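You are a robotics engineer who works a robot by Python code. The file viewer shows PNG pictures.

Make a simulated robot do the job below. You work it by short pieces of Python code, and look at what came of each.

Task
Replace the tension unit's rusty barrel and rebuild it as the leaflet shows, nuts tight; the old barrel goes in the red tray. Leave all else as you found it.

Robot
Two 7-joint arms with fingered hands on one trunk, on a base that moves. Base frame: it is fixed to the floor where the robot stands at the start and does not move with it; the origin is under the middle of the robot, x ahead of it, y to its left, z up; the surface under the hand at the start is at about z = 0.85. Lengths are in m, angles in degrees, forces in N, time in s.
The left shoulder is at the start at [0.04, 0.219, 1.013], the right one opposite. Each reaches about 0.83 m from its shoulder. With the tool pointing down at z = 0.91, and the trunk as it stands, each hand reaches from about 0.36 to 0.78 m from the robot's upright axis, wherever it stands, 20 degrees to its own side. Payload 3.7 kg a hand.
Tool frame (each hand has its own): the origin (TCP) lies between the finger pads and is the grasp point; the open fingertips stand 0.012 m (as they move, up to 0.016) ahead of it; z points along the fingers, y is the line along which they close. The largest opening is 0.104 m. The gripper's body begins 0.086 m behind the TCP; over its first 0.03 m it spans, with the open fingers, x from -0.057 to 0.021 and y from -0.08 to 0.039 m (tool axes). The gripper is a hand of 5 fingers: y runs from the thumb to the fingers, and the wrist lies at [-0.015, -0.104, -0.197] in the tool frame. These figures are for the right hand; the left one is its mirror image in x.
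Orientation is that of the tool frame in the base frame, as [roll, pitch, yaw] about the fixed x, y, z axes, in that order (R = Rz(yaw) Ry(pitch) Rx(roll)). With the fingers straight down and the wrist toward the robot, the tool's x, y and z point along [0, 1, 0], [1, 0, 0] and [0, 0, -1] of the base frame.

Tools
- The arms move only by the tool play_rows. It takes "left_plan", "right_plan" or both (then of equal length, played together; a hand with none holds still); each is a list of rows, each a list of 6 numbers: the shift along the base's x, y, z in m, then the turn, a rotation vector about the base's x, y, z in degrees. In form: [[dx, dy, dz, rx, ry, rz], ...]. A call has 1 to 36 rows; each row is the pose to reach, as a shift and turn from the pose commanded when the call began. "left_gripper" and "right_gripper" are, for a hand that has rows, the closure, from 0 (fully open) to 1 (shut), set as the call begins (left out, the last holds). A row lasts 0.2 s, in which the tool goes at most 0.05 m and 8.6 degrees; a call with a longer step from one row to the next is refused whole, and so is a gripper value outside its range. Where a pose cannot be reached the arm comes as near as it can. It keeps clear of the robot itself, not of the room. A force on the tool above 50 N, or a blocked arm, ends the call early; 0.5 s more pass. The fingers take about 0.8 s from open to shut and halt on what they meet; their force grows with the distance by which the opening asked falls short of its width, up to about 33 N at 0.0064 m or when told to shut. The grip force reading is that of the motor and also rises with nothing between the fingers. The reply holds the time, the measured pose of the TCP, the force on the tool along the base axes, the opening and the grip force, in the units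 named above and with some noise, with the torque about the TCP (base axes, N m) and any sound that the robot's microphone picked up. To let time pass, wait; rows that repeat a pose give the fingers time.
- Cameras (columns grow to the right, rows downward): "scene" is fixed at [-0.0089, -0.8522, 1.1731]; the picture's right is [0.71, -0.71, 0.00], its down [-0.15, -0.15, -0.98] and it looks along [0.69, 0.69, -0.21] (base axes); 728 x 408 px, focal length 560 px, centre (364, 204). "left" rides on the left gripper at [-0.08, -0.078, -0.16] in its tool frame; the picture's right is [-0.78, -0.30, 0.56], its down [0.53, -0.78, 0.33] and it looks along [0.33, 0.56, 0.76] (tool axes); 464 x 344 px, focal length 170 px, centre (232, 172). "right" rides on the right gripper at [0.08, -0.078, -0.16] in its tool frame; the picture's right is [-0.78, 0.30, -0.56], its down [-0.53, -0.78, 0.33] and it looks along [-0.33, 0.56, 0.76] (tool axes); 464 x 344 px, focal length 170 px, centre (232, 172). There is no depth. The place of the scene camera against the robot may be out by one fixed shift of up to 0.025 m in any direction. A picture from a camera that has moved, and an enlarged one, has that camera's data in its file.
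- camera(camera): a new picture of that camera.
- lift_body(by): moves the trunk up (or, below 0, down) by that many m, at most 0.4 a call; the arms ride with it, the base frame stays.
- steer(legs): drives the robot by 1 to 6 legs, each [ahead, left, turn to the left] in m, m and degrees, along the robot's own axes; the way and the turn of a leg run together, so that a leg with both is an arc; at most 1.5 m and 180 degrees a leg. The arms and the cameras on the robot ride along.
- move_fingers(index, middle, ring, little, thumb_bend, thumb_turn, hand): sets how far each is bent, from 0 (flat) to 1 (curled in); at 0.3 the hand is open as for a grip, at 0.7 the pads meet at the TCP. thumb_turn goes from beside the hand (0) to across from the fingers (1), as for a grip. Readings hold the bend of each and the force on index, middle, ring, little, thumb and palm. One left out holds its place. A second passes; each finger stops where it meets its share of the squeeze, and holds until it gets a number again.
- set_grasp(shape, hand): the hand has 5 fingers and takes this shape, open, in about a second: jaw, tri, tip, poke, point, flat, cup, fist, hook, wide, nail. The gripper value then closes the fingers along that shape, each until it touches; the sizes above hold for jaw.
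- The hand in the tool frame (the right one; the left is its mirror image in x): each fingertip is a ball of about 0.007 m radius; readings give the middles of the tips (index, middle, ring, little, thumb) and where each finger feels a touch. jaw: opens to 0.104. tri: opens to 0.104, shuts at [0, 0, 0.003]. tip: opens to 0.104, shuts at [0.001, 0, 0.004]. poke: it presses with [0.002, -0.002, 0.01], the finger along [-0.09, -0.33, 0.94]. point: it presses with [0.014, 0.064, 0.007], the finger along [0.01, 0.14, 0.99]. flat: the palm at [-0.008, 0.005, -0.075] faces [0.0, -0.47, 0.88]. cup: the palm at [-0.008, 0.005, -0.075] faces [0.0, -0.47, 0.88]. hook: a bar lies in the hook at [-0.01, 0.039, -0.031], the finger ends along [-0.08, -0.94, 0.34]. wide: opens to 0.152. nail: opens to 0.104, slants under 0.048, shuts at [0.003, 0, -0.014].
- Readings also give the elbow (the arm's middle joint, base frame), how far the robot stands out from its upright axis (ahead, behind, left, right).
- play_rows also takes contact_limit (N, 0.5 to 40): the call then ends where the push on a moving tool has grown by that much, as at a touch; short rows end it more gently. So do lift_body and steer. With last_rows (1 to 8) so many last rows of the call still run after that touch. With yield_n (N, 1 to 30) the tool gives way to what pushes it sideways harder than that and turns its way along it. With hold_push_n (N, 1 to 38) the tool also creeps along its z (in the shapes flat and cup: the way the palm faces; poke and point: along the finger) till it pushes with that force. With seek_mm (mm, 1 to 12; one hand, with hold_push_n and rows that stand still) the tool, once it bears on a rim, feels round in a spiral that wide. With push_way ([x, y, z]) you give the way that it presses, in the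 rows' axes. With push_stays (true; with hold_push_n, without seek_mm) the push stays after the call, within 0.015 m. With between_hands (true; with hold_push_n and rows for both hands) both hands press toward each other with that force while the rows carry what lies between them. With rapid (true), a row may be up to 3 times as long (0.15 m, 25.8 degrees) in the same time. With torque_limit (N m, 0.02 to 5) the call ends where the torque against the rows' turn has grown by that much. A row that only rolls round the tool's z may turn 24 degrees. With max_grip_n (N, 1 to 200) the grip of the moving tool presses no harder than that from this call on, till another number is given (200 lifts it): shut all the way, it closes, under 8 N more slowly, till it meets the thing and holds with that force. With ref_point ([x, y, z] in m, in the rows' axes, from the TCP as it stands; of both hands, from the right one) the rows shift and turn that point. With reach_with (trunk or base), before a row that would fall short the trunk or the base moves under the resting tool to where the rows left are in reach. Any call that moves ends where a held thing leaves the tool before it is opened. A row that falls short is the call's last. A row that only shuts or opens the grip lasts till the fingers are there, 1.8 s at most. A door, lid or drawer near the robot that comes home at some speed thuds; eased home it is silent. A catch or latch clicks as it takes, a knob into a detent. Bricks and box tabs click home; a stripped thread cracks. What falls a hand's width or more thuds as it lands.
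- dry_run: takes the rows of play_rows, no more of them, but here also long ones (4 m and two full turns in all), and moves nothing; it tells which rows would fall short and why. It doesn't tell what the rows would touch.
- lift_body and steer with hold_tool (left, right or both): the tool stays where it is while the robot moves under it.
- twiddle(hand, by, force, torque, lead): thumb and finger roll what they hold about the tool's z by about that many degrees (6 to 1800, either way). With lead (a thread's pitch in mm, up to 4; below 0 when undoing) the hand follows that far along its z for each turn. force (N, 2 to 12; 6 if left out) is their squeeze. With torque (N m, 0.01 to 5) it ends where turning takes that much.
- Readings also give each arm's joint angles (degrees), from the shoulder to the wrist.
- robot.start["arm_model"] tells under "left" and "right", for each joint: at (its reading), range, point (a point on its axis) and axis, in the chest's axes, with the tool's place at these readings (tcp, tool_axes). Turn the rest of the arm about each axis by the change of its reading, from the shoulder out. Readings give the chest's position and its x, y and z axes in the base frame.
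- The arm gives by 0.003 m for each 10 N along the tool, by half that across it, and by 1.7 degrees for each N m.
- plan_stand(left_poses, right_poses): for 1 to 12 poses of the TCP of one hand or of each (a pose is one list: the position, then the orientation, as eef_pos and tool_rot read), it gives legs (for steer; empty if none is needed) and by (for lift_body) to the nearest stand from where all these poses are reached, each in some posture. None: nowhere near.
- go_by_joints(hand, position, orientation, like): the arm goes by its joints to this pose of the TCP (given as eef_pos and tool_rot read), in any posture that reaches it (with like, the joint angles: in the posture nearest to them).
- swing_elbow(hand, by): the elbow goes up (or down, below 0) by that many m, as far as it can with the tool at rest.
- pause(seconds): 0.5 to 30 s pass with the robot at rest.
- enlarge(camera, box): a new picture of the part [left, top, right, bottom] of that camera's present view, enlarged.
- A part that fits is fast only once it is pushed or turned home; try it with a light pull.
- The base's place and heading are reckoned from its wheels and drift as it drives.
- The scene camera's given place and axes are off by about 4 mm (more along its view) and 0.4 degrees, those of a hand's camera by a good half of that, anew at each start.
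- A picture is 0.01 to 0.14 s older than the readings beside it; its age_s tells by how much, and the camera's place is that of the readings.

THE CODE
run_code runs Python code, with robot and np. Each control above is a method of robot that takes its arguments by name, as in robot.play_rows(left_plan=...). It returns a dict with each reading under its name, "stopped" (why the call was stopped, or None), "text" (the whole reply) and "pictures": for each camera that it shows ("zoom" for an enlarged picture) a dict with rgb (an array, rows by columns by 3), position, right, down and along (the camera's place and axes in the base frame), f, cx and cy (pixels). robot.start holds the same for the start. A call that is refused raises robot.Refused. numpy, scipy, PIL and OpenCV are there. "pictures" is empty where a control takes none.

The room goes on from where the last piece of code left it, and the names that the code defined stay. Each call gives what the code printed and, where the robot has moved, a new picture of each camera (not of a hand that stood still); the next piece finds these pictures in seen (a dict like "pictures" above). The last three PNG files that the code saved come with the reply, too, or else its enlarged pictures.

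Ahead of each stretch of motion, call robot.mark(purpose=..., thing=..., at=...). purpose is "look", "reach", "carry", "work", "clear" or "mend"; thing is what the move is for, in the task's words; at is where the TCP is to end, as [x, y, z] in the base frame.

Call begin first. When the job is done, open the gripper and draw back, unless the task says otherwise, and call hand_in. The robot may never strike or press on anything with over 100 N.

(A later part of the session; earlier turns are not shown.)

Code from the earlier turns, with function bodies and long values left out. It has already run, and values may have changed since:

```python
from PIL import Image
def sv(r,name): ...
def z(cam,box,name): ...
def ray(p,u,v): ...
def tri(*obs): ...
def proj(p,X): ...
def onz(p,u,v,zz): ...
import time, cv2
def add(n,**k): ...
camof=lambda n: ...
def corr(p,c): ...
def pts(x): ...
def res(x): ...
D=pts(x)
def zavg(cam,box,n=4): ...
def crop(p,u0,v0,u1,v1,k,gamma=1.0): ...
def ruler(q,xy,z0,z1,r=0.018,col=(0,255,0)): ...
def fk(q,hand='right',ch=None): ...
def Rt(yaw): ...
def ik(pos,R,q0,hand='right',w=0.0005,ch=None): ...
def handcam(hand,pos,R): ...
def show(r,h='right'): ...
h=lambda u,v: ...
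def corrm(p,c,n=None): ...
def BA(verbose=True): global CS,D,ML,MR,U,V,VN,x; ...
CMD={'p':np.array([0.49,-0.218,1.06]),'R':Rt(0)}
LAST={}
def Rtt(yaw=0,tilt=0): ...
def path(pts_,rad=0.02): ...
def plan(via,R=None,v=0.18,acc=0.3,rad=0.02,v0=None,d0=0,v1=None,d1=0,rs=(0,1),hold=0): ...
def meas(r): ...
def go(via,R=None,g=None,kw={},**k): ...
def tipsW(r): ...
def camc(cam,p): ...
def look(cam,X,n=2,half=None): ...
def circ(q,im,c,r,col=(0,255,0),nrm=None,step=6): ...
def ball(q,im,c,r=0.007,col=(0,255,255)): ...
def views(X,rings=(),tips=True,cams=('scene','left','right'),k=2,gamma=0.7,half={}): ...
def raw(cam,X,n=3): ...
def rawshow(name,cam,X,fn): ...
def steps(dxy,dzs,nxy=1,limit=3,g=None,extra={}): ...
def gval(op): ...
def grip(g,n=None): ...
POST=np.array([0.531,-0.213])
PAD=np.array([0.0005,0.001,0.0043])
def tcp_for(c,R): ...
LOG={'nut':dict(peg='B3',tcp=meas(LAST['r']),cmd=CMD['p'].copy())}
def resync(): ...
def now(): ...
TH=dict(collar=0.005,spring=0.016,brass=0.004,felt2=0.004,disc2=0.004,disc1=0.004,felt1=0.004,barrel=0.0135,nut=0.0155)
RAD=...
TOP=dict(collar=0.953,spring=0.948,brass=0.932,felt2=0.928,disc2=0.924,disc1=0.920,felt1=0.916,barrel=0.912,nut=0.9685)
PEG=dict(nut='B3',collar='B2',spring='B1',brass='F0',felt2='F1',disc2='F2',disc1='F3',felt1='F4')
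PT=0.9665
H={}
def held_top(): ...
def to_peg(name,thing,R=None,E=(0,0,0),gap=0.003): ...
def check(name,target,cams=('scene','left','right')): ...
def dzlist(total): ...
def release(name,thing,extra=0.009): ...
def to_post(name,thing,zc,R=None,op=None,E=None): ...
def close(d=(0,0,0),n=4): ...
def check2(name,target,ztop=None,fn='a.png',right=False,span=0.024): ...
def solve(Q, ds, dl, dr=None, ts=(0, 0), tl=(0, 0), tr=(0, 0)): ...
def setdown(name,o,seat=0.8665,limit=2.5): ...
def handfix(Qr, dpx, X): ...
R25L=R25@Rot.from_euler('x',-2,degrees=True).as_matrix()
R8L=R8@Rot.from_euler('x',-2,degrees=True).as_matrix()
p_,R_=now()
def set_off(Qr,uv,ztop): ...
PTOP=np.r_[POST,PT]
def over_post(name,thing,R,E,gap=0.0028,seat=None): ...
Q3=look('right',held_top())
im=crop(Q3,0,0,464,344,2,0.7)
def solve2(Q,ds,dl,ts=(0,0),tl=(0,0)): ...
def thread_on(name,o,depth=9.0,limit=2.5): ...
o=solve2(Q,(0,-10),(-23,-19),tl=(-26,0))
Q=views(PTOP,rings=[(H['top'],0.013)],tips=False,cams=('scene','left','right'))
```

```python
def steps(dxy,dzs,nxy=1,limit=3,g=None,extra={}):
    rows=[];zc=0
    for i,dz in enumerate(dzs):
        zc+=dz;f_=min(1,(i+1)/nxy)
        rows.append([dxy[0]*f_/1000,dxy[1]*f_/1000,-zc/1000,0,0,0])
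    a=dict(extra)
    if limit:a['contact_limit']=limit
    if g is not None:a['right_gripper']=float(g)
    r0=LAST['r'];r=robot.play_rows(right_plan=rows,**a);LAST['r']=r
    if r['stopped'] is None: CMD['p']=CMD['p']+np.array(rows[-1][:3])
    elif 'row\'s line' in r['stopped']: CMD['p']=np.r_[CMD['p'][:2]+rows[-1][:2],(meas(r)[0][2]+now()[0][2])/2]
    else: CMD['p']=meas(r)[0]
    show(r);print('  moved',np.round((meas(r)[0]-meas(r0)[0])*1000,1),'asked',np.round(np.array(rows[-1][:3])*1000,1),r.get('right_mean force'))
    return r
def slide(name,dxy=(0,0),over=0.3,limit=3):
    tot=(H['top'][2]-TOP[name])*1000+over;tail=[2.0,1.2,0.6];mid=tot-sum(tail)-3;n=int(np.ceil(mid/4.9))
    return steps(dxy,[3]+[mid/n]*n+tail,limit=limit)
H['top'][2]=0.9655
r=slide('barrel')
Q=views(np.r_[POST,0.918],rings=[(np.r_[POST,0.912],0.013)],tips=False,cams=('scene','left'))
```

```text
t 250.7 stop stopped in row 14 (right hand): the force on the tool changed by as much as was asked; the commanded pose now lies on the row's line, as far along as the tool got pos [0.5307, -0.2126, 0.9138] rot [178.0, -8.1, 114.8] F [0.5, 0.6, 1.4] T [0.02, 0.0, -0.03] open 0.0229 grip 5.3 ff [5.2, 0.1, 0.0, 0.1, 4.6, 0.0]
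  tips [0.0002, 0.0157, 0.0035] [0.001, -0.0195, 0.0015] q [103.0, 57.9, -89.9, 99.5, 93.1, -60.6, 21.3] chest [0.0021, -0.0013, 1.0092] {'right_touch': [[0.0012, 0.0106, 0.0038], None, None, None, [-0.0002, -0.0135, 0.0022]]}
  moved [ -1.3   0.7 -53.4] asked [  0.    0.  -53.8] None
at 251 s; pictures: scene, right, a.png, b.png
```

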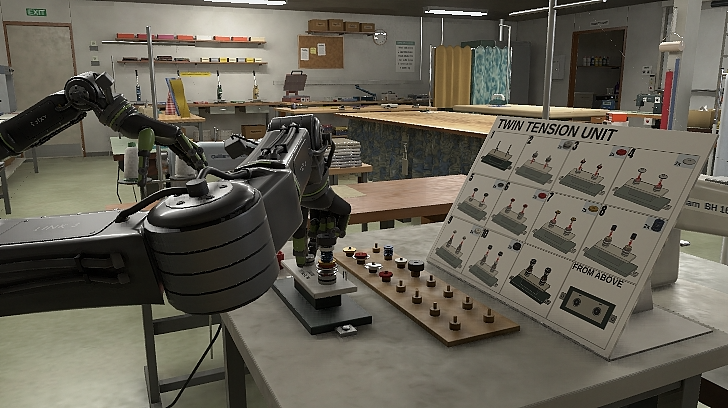

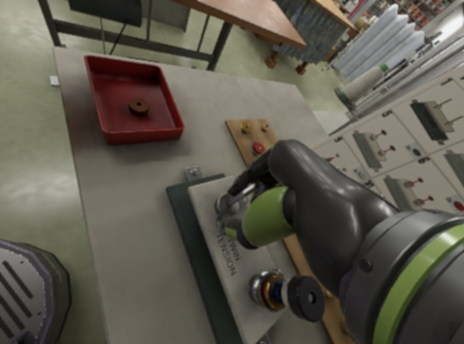

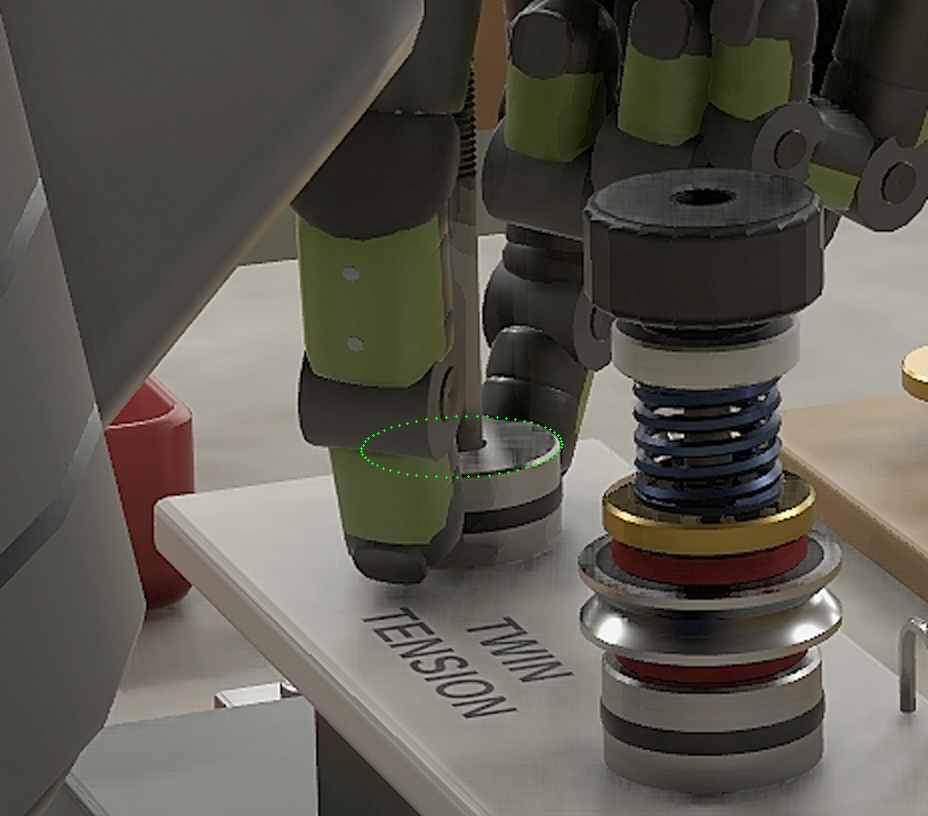

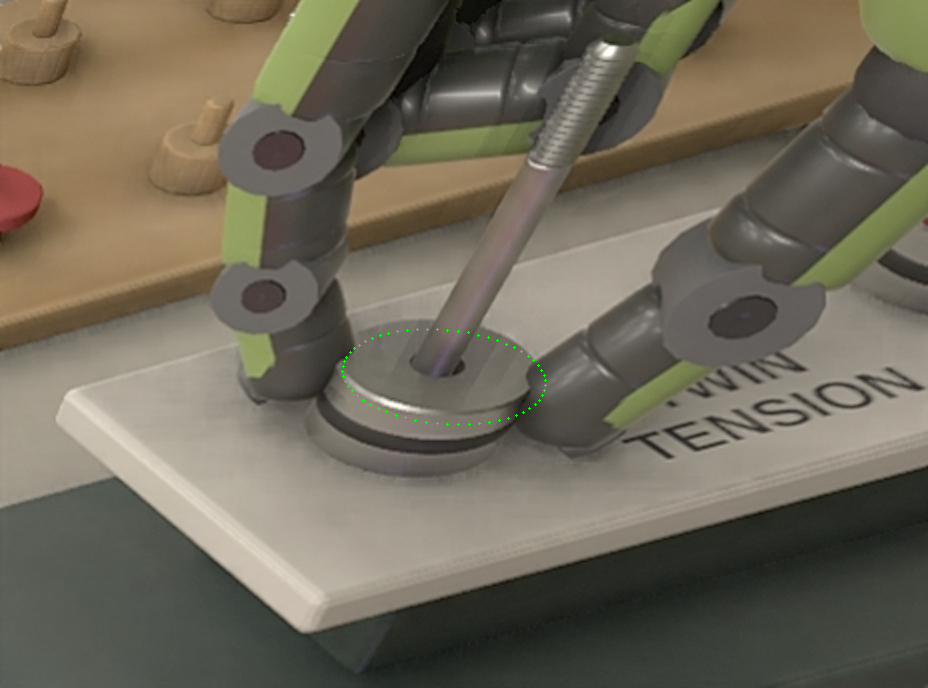

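```python
def release_post(name,thing,extra=0.009):
    robot.mark(purpose='clear',thing=thing,at=[float(CMD['p'][0]),float(CMD['p'][1]),0.99])
    return grip(gval(2*RAD[name]+extra))
def from_post_to(name,thing,zc,R,E=(-1.0,0,0),op=None):
    t=tcp_for(np.r_[D[PEG[name]][:2],zc],R)-np.array(E)/1000;print('target',t,'logged',LOG[name]['cmd'])
    robot.mark(purpose='reach',thing=thing,at=t.tolist())
    a=np.r_[CMD['p'][:2],0.998];dd=t[:2]-a[:2];dd/=np.linalg.norm(dd)
    via=[a,np.r_[a[:2]+dd*0.045,0.998],np.r_[t[:2],0.93],t];rad=[0.016,0.03,0.035]
    L=path([CMD['p']]+via,rad)[1][-1]
    op=2*RAD[name]+0.010 if op is None else op
    r=go(via,R,g=gval(op),rad=rad,rs=((0.985-CMD['p'][2])/L,0.85),v0=0.05,d0=0.006,v1=0.04,d1=0.008,hold=1)
    p_,R_=now();print('pad',p_+R_@PAD,'peg',D[PEG[name]]);return r
def pegviews(name):
    top=np.r_[D[PEG[name]][:2],0.8665+TH[name]]
    Q=views(top+[0,0,0.003],rings=[(top,RAD[name]),(D[PEG[name]],0.002)],tips=False)
    print('pin in right',proj(Q['right'],D[PEG[name]]),'top',proj(Q['right'],top));return Q
release_post('barrel','new barrel')
r=from_post_to('felt1','lower felt',0.8686,R8L)
Q=pegviews('felt1')
```

```text
t 252.0 stop None pos [0.5306, -0.2126, 0.9133] rot [178.3, -8.1, 114.8] F [0.5, -0.1, -0.2] T [0.01, 0.0, -0.01] open 0.0384 grip 0.1 ff [0.0, 0.0, 0.1, 0.1, 0.2, 0.1]
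  tips [0.0001, 0.0253, 0.0042] [0.0004, -0.0276, 0.0021] q [102.9, 58.0, -89.9, 99.5, 93.1, -60.6, 21.3] chest [0.0021, -0.0013, 1.0092] {}
target [ 0.6466 -0.2777  0.8728] logged [ 0.647  -0.2769  0.8731]
t 255.3 stop None pos [0.6473, -0.2784, 0.8739] rot [178.1, -7.8, 89.7] F [-0.4, -0.1, -0.4] T [-0.02, 0.01, 0.01] open 0.0376 grip 0.0 ff [0.0, 0.0, 0.0, 0.1, 0.0, 0.0]
  tips [0.0017, 0.0254, 0.0039] [-0.0004, -0.0265, 0.003] q [99.8, 47.3, -95.3, 75.6, 81.6, -56.2, 35.1] chest [0.0026, -0.0005, 1.0068] {}
  rows 13 meas-cmd [ 0.7 -0.7  1.1]
pad [ 0.6463 -0.277   0.8696] peg [ 0.6467 -0.2766  0.8749]
pin in right [471.7799 338.5809] top [451.2216 351.9164]
at 255 s; pictures: scene, right, a.png, b.png, c.png
```

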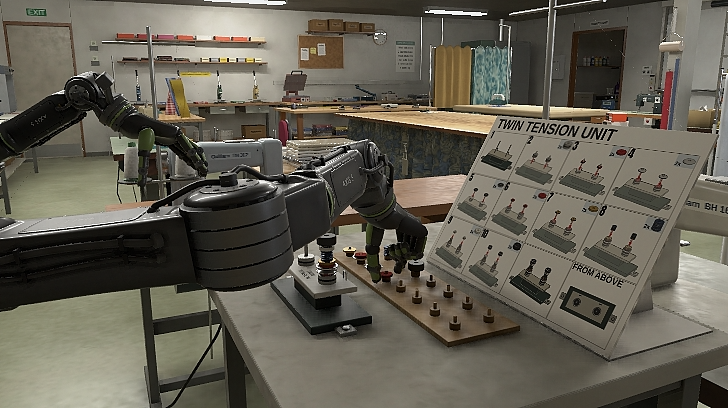

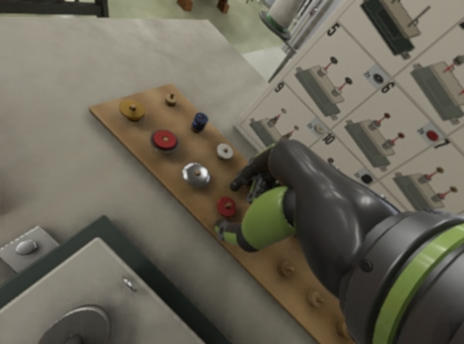

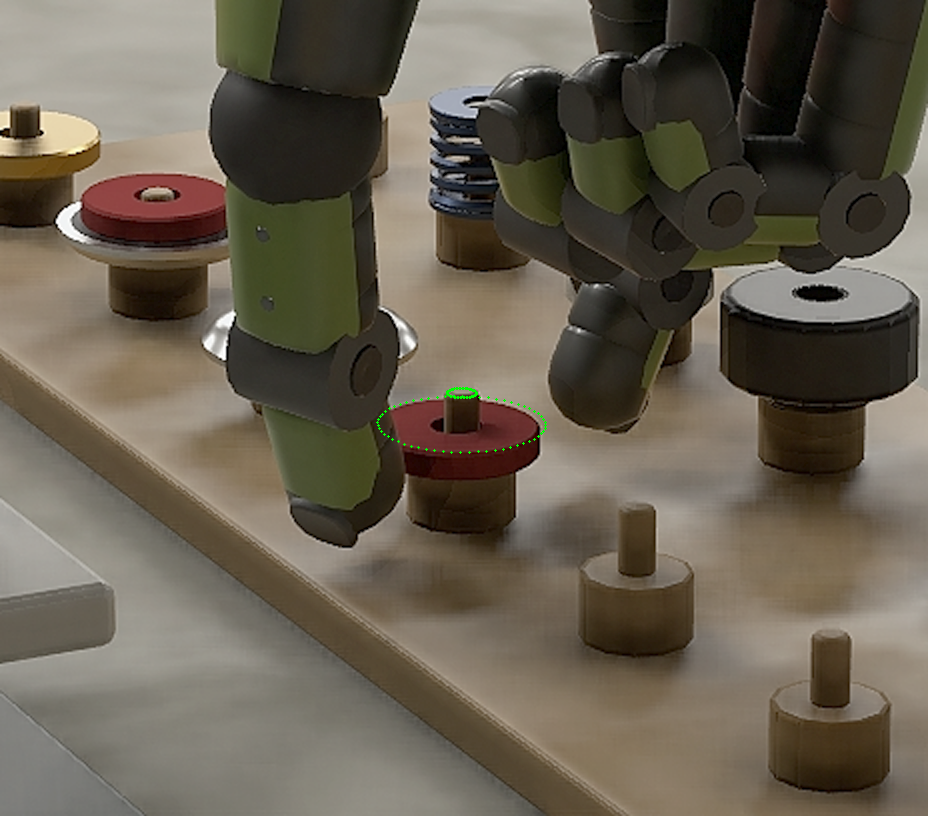

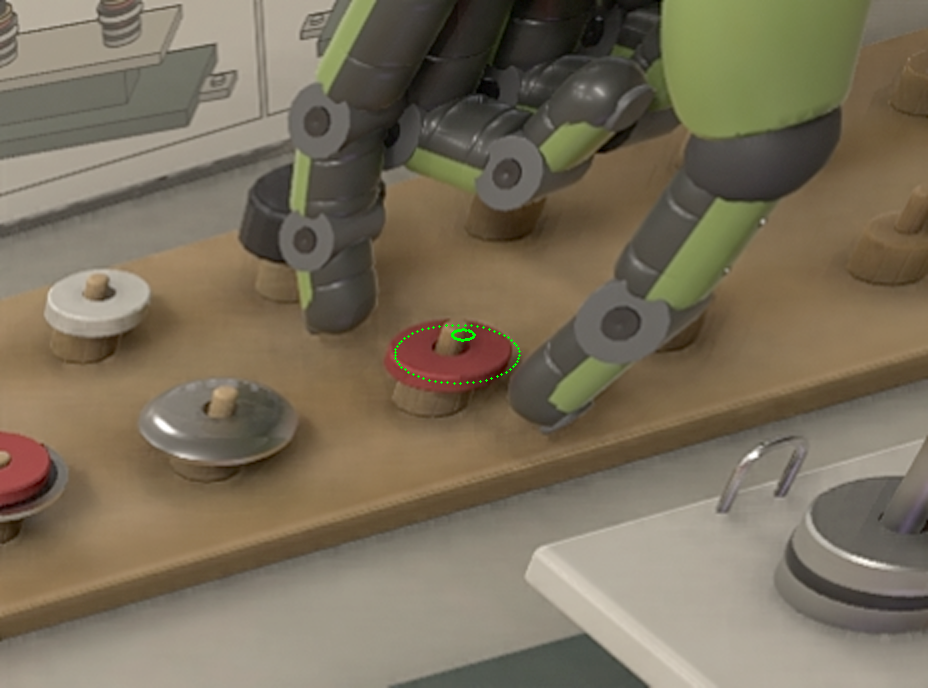

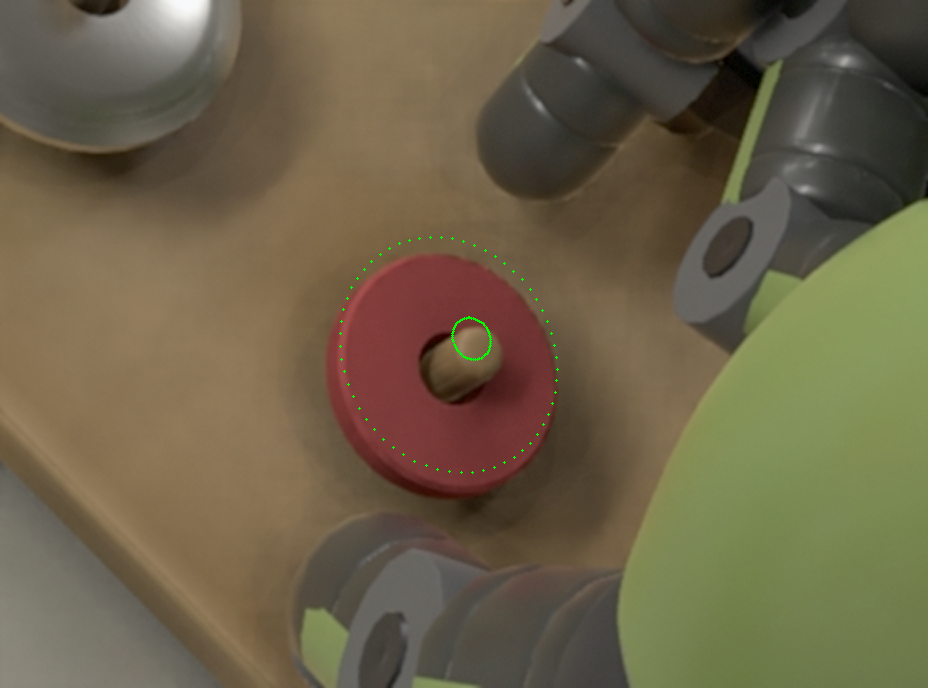

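```python
r=close((-0.8,-0.4,-0.7),n=5)
Q=pegviews('felt1')
```

```text
t 256.6 stop None pos [0.6452, -0.279, 0.8729] rot [178.1, -7.8, 89.7] F [0.1, 1.1, 0.4] T [0.01, -0.01, -0.03] open 0.0186 grip 4.6 ff [0.8, 0.0, 0.0, 0.0, 0.9, 0.0]
  tips [-0.0001, 0.0154, 0.0045] [0.0003, -0.0195, 0.0024] q [99.8, 47.5, -95.3, 75.9, 81.5, -56.2, 35.2] chest [0.0026, -0.0005, 1.0068] {'right_touch': [[0.0001, 0.0088, 0.0032], None, None, None, [0.0, -0.0114, 0.0026]]}
pin in right [469.3454 343.3198] top [448.5879 356.9218]
at 257 s; pictures: scene, right, a.png, b.png, c.png
```

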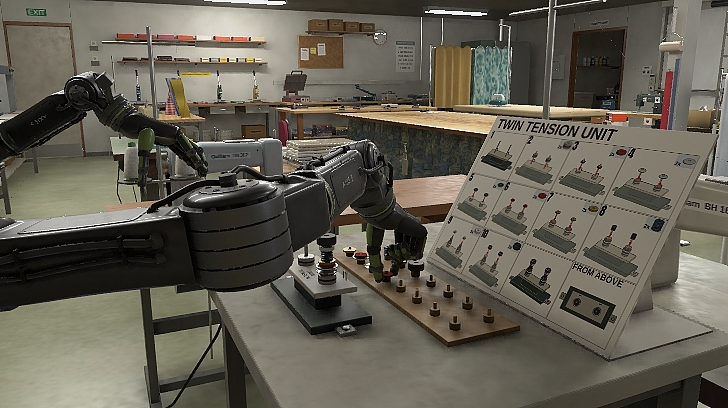

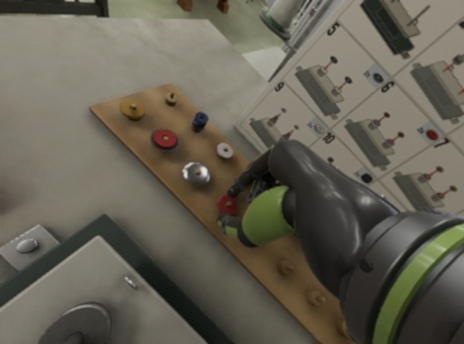

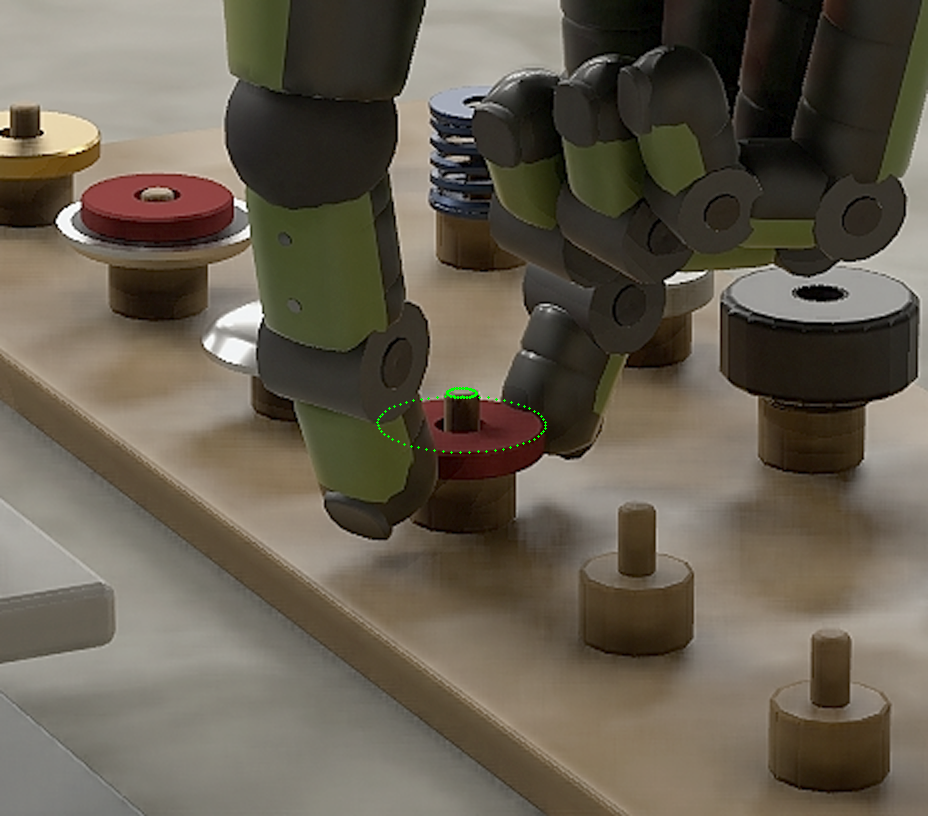

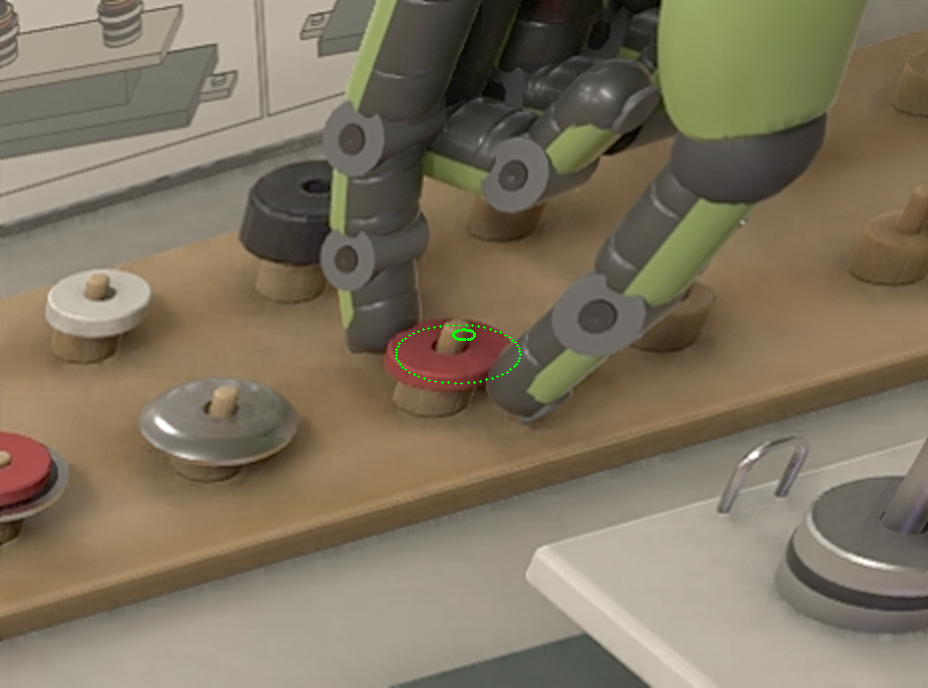

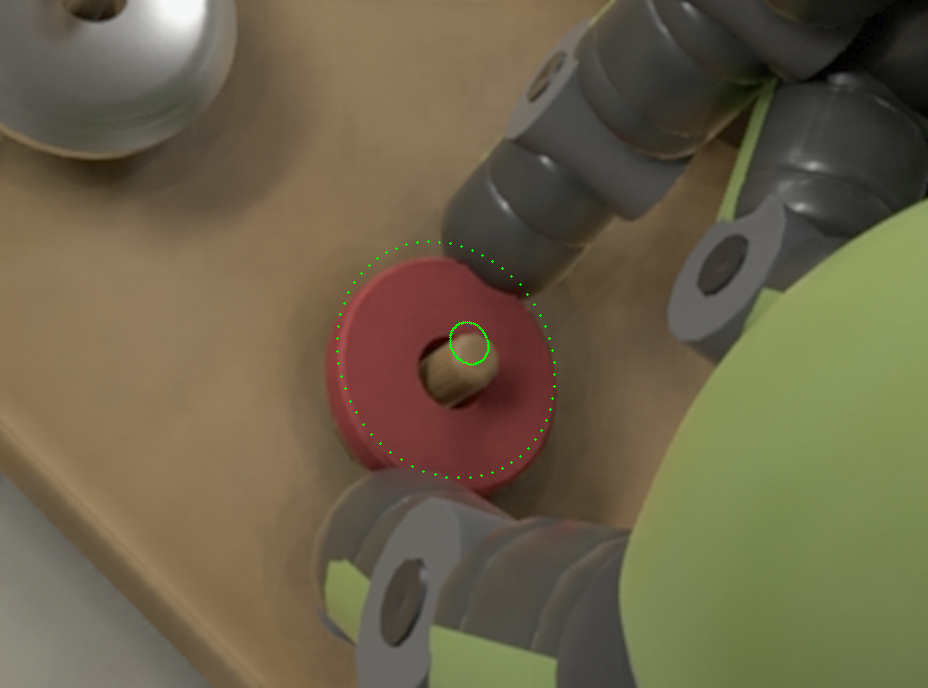

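```python
def check_post(name):
    Q=check2(name,PTOP)
    for cam,fn in(('scene','a.png'),('left','b.png')):
        im=np.array(Image.open(fn));q=Q[cam]
        for zz in np.arange(0.944,0.9645,0.001):
            X=np.r_[POST,zz];d=X-q['position'];e=np.cross(d,[0,0,1]);e/=np.linalg.norm(e)
            for sg in(-1,1):
                u,v=proj(q,X+sg*0.003*e);cv2.circle(im,(int(u),int(v)),1,(0,255,255),-1)
        Image.fromarray(im).save(fn)
    c=held_top();Q3=crop(look('right',c),0,0,464,344,2,0.7);im=Q3['rgb'].copy()
    circ(Q3,im,c,0.0035);circ(Q3,im,c,RAD[name]);circ(Q3,im,PTOP,0.002,col=(0,255,255),step=20);circ(Q3,im,np.r_[POST,0.9475],0.003,col=(0,255,255),step=20)
    Image.fromarray(im).save('c.png');Q['right']=Q3;print('predicted top - post tip',(c-PTOP)*1000);return Q
set_off(Q['right'],(449,372),0.8705)
r=over_post('felt1','lower felt',R25L,(-1.75,-0.2,0.9))
Q=check_post('felt1')
```

```text
part top in tool [0.9612 1.0021 2.4346]
t 259.1 stop None pos [0.5314, -0.2136, 0.9762] rot [177.9, -8.0, 114.8] F [-0.2, -0.1, -0.1] T [0.01, -0.03, 0.01] open 0.0188 grip 4.9 ff [4.0, 0.1, 0.1, 0.0, 3.8, 0.0]
  tips [0.001, 0.0154, 0.0036] [0.0004, -0.0159, 0.0025] q [108.9, 55.2, -86.8, 94.6, 97.8, -68.2, 19.8] chest [0.0001, -0.001, 1.0087] {'right_touch': [[0.0009, 0.0111, 0.0045], None, None, None, [0.0003, -0.0103, 0.003]]}
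  rows 12 meas-cmd [-0.9  0.8  1.6]
predicted top - post tip [0.2499 0.7297 6.8959]
at 259 s; pictures: scene, right, a.png, b.png, c.png
```

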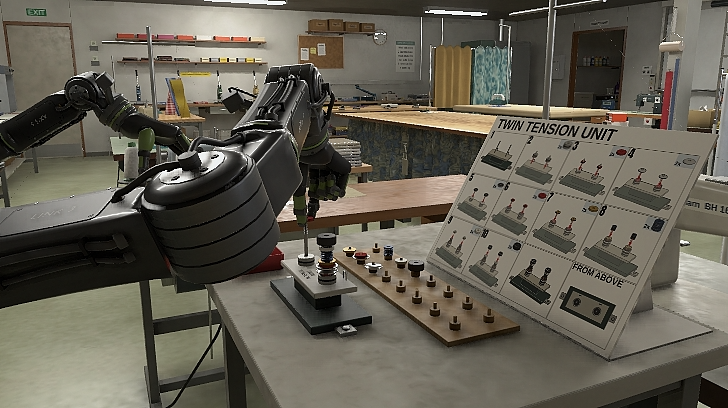

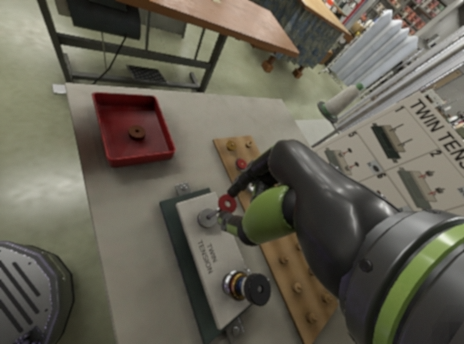

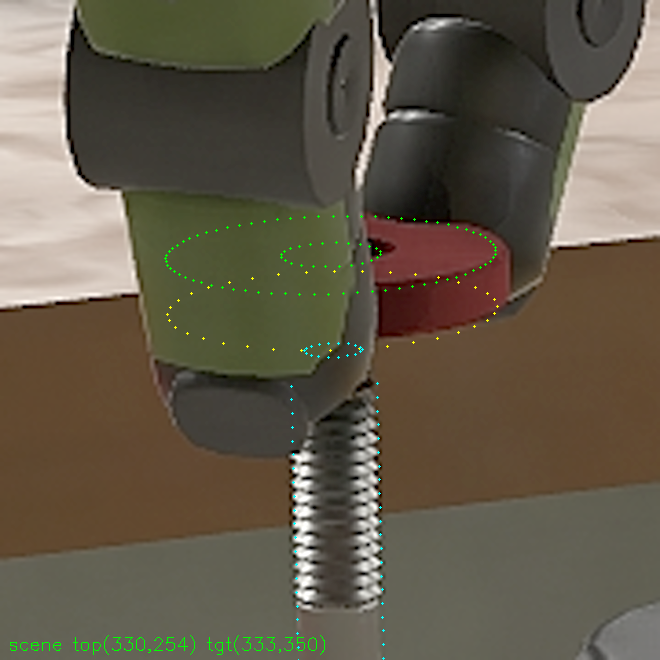

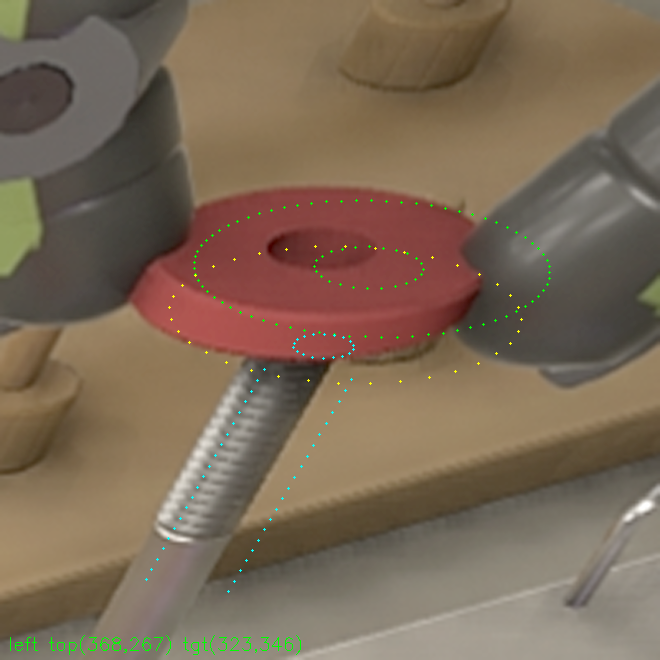

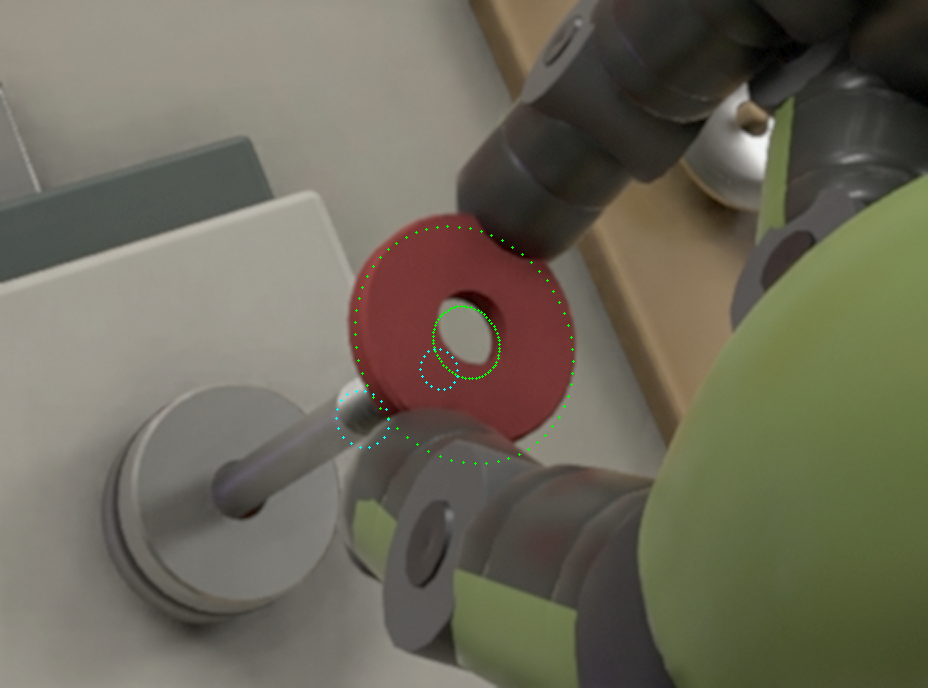

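```python
o=solve2(Q,(13,-4),(-46,-20),tl=(-26,0))
r=thread_on('felt1',o,depth=8,limit=2)
Q=views(PTOP,rings=[(H['top'],0.0115)],tips=False,cams=('left','right'))
```

```text
offset mm [ 1.808   0.787  -0.1629]
gap 2.7330083768940527
t 261.3 stop None pos [0.5293, -0.2155, 0.9669] rot [177.9, -8.0, 114.8] F [-0.8, 0.6, 0.3] T [-0.01, 0.01, 0.0] open 0.0184 grip 5.0 ff [4.0, 0.0, 0.1, 0.0, 3.9, 0.1]
  tips [0.001, 0.0154, 0.0036] [0.0004, -0.0159, 0.0025] q [107.8, 56.1, -87.0, 96.0, 97.0, -67.2, 20.2] chest [0.0001, -0.001, 1.0086] {'right_touch': [[0.0014, 0.011, 0.0044], None, None, None, [-0.0007, -0.0102, 0.0033]]}
  moved [-2.1 -1.9 -9.3] asked [ -1.8  -0.8 -10.7] [-0.03, -0.18, -0.1]
at 261 s; pictures: scene, right, a.png, b.png
```

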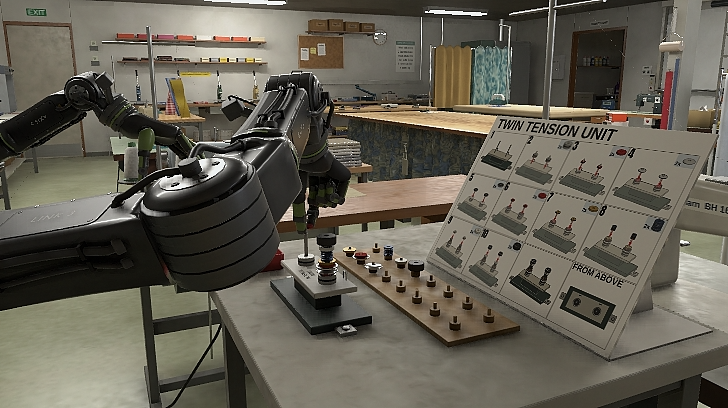

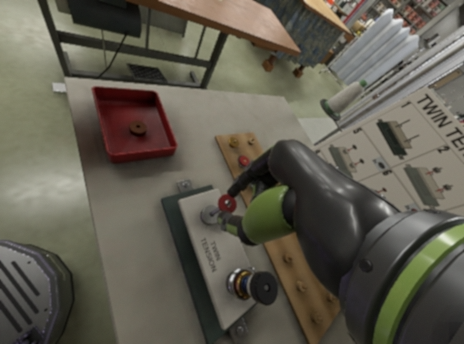

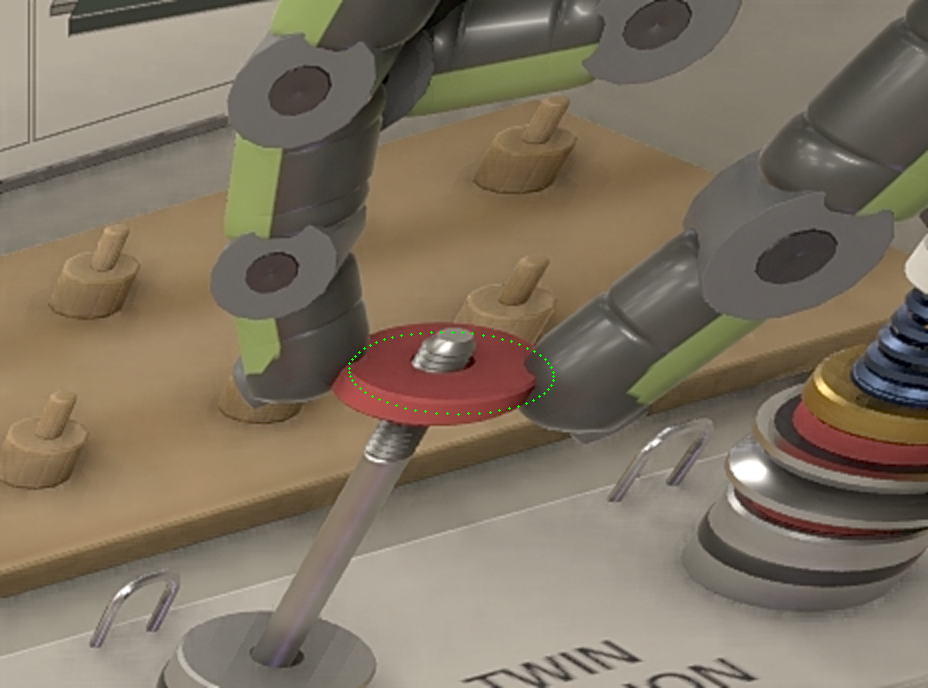

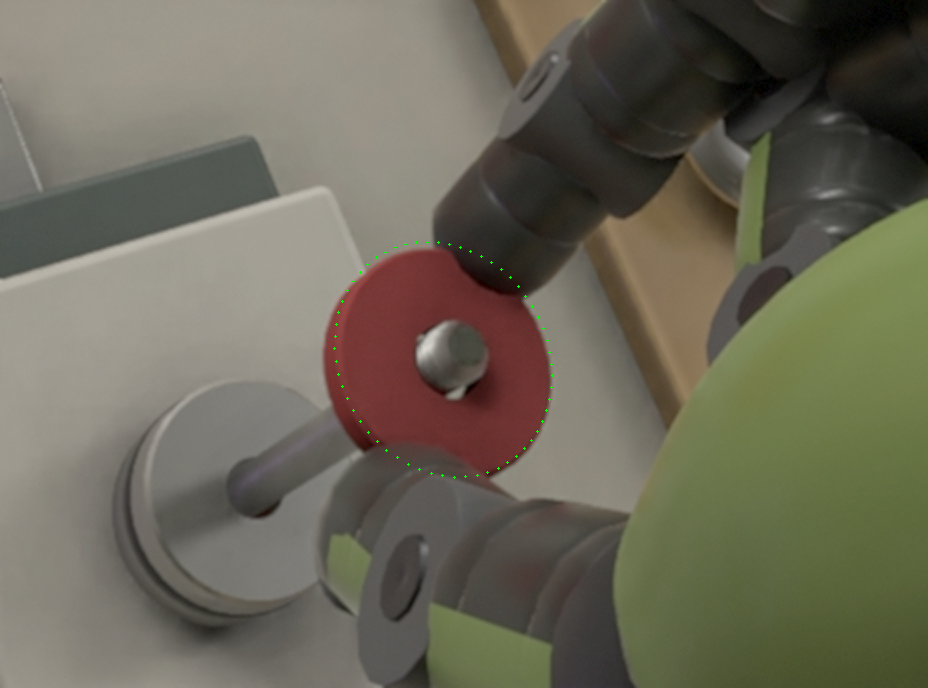

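```python
H['top'][2]=0.9628
r=slide('felt1',over=-0.5,limit=2.5)
Q=views(np.r_[POST,0.92],rings=[(np.r_[POST,0.916],0.0115)],tips=False,cams=('scene','left'))
```

```text
t 264.3 stop None pos [0.5308, -0.2158, 0.9207] rot [177.9, -8.0, 114.8] F [-0.2, -0.1, 2.8] T [-0.04, 0.07, -0.01] open 0.016 grip 5.2 ff [3.8, 0.0, 0.0, 0.0, 5.1, 0.0]
  tips [0.0013, 0.0151, 0.0041] [0.0004, -0.0159, 0.0025] q [102.7, 58.0, -88.1, 99.3, 93.2, -62.0, 21.2] chest [-0.0002, -0.001, 1.0087] {'right_touch': [[0.0001, 0.0105, 0.005], None, None, None, [-0.0001, -0.0114, 0.0046]]}
  moved [  1.5  -0.3 -46.2] asked [  0.    0.  -46.3] None
at 264 s; pictures: scene, right, a.png, b.png
```

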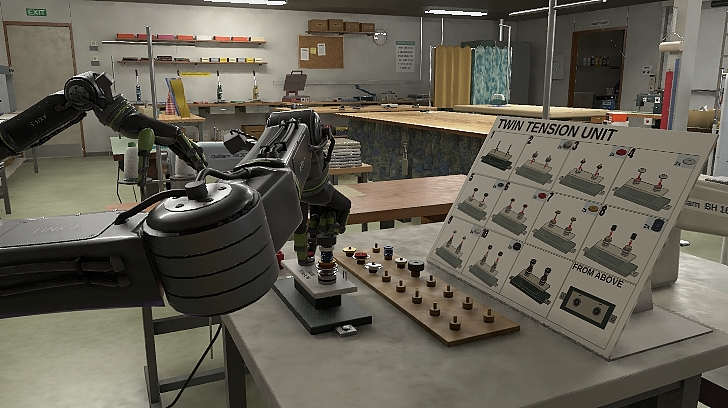

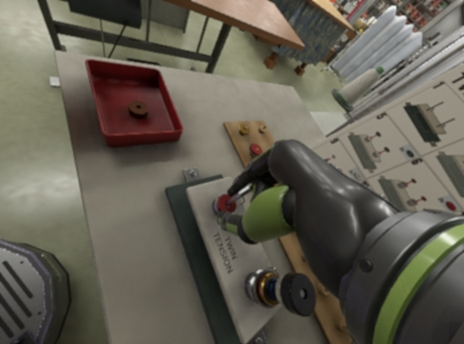

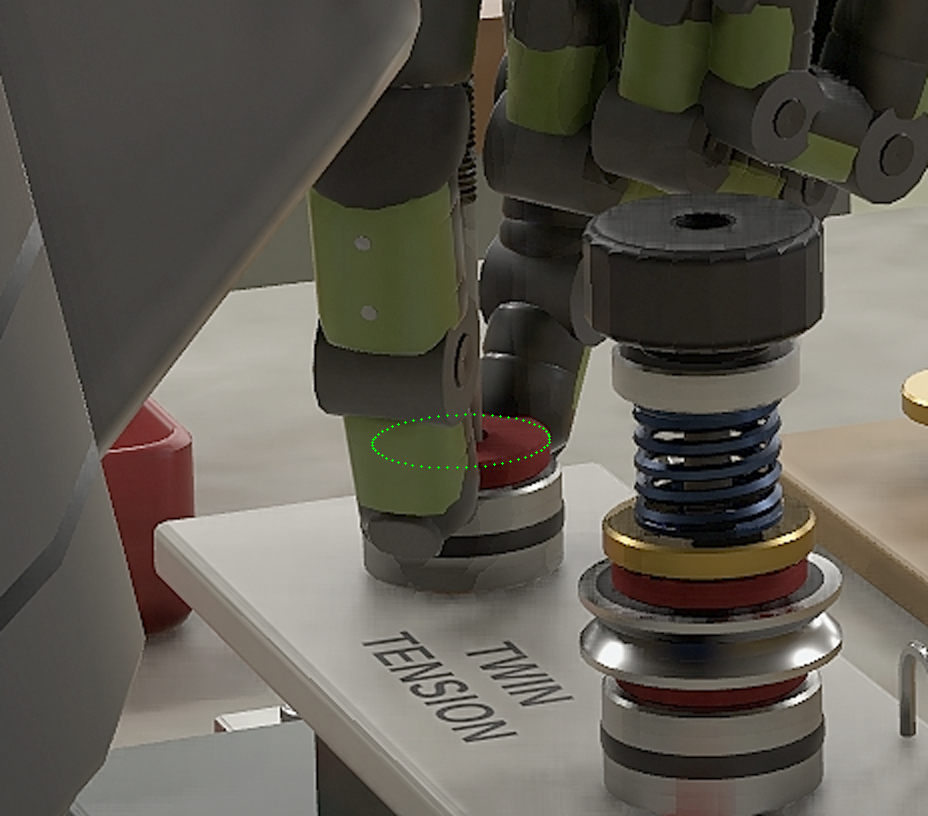

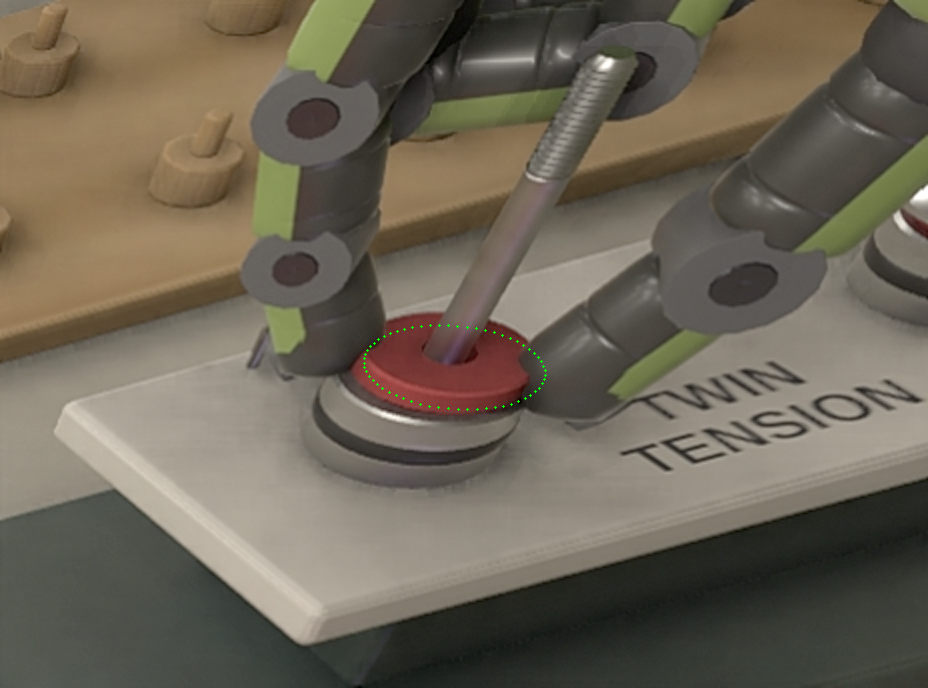

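```python
release_post('felt1','lower felt')
r=from_post_to('disc1','lower disc',0.8676,R8L,E=(-0.3,0.3,0))
Q=pegviews('disc1')
```

```text
t 265.8 stop None pos [0.5286, -0.2142, 0.9197] rot [177.9, -8.0, 114.8] F [0.5, 0.1, 0.4] T [0.02, 0.03, 0.03] open 0.0313 grip 0.1 ff [0.0, 0.0, 0.0, 0.1, 0.0, 0.1]
  tips [0.0003, 0.0237, 0.0044] [0.0003, -0.0254, 0.0049] q [102.6, 58.1, -88.2, 99.5, 93.1, -61.9, 21.2] chest [0.0001, -0.001, 1.0086] {}
target [ 0.6632 -0.231   0.8718] logged [ 0.6631 -0.2322  0.8712]
t 268.6 stop None pos [0.6618, -0.2318, 0.8731] rot [178.1, -8.1, 90.0] F [-0.8, 0.4, 0.1] T [-0.01, 0.01, 0.0] open 0.0392 grip 0.0 ff [0.0, 0.0, 0.2, 0.0, 0.0, 0.0]
  tips [0.0001, 0.0292, 0.0035] [0.0, -0.0286, 0.0048] q [99.8, 40.5, -96.2, 72.5, 80.4, -55.9, 39.3] chest [0.0011, 0.0005, 1.0084] {}
  rows 13 meas-cmd [-1.4 -0.8  1.3]
pad [ 0.6626 -0.2294  0.8684] peg [ 0.664  -0.2296  0.8749]
pin in right [473.1879 339.2204] top [452.5425 352.8491]
at 269 s; pictures: scene, right, a.png, b.png, c.png
```

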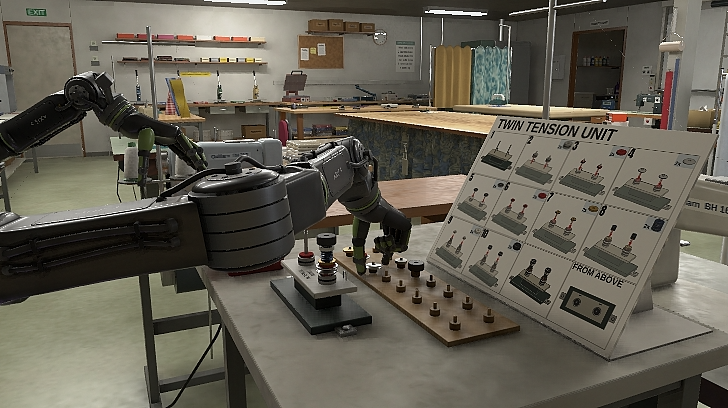

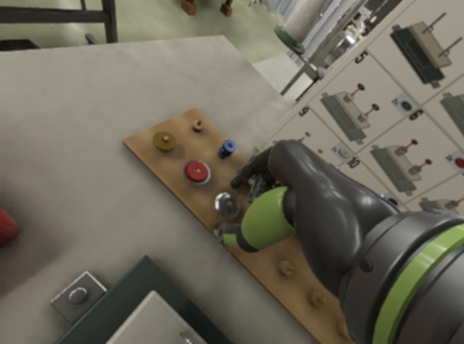

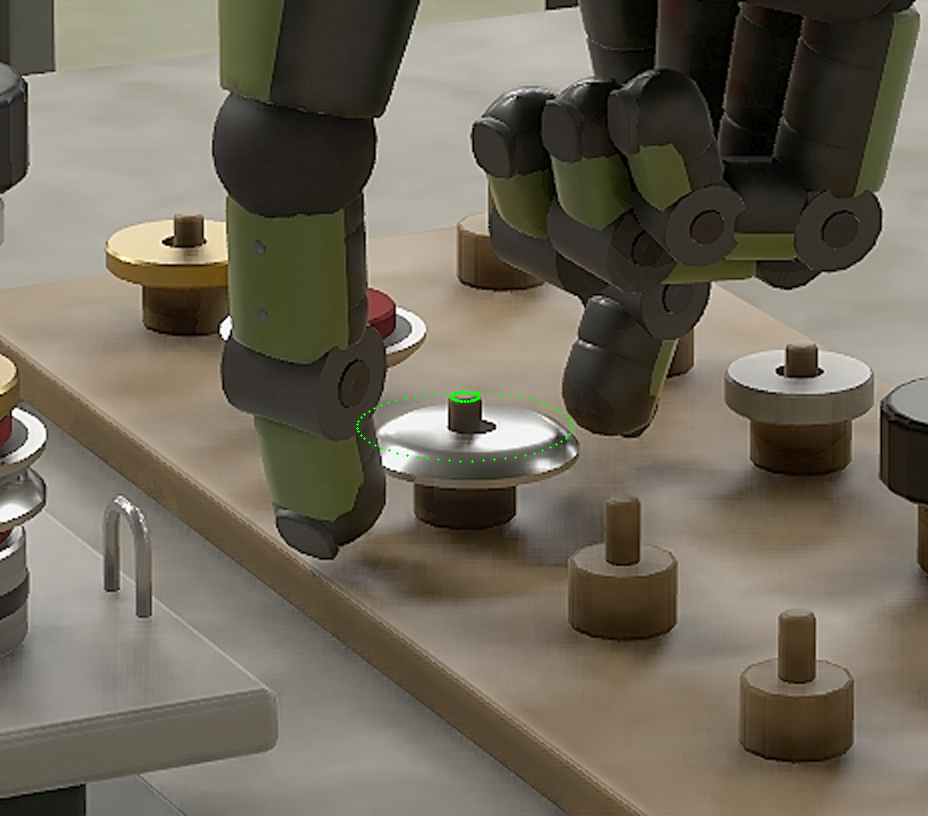

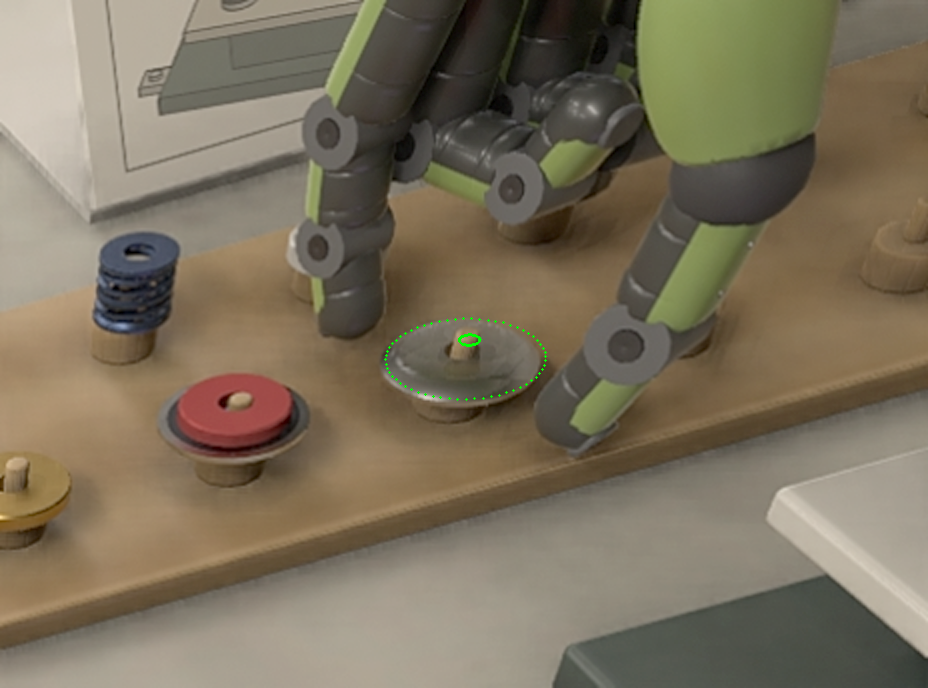

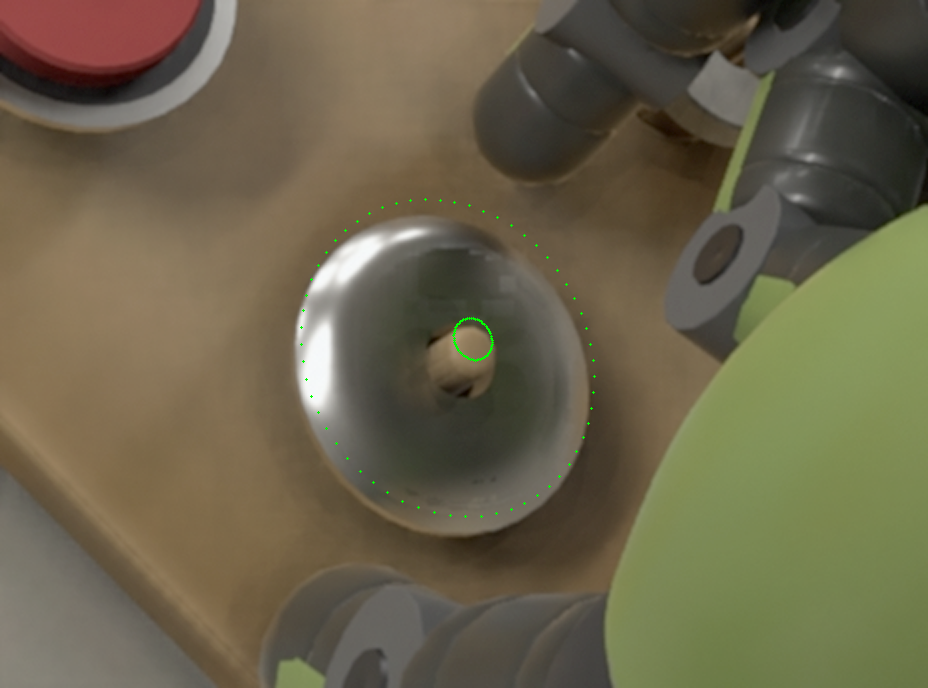

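```python
r=close((0.3,-1.0,0),n=5)
Q=views(np.r_[D['F2'][:2],0.873],rings=[(np.r_[D['F2'][:2],0.8705],0.0035)],tips=False,cams=('right','scene'));print(proj(Q['right'],np.r_[D['F2'][:2],0.8705]))
```

```text
t 270.0 stop None pos [0.6644, -0.2308, 0.8736] rot [178.1, -8.1, 90.0] F [-1.9, -0.1, 0.9] T [0.0, 0.03, 0.0] open 0.0226 grip 5.1 ff [4.9, 0.0, 0.0, 0.1, 6.4, 0.1]
  tips [-0.0004, 0.0192, 0.0048] [0.0001, -0.0196, 0.0035] q [99.8, 40.6, -96.2, 72.4, 80.4, -55.9, 39.2] chest [0.0007, 0.0005, 1.0084] {'right_touch': [[-0.0001, 0.015, 0.0056], None, None, None, [-0.0003, -0.0144, 0.0038]]}
[452.4955 353.8794]
at 270 s; pictures: scene, right, a.png, b.png
```

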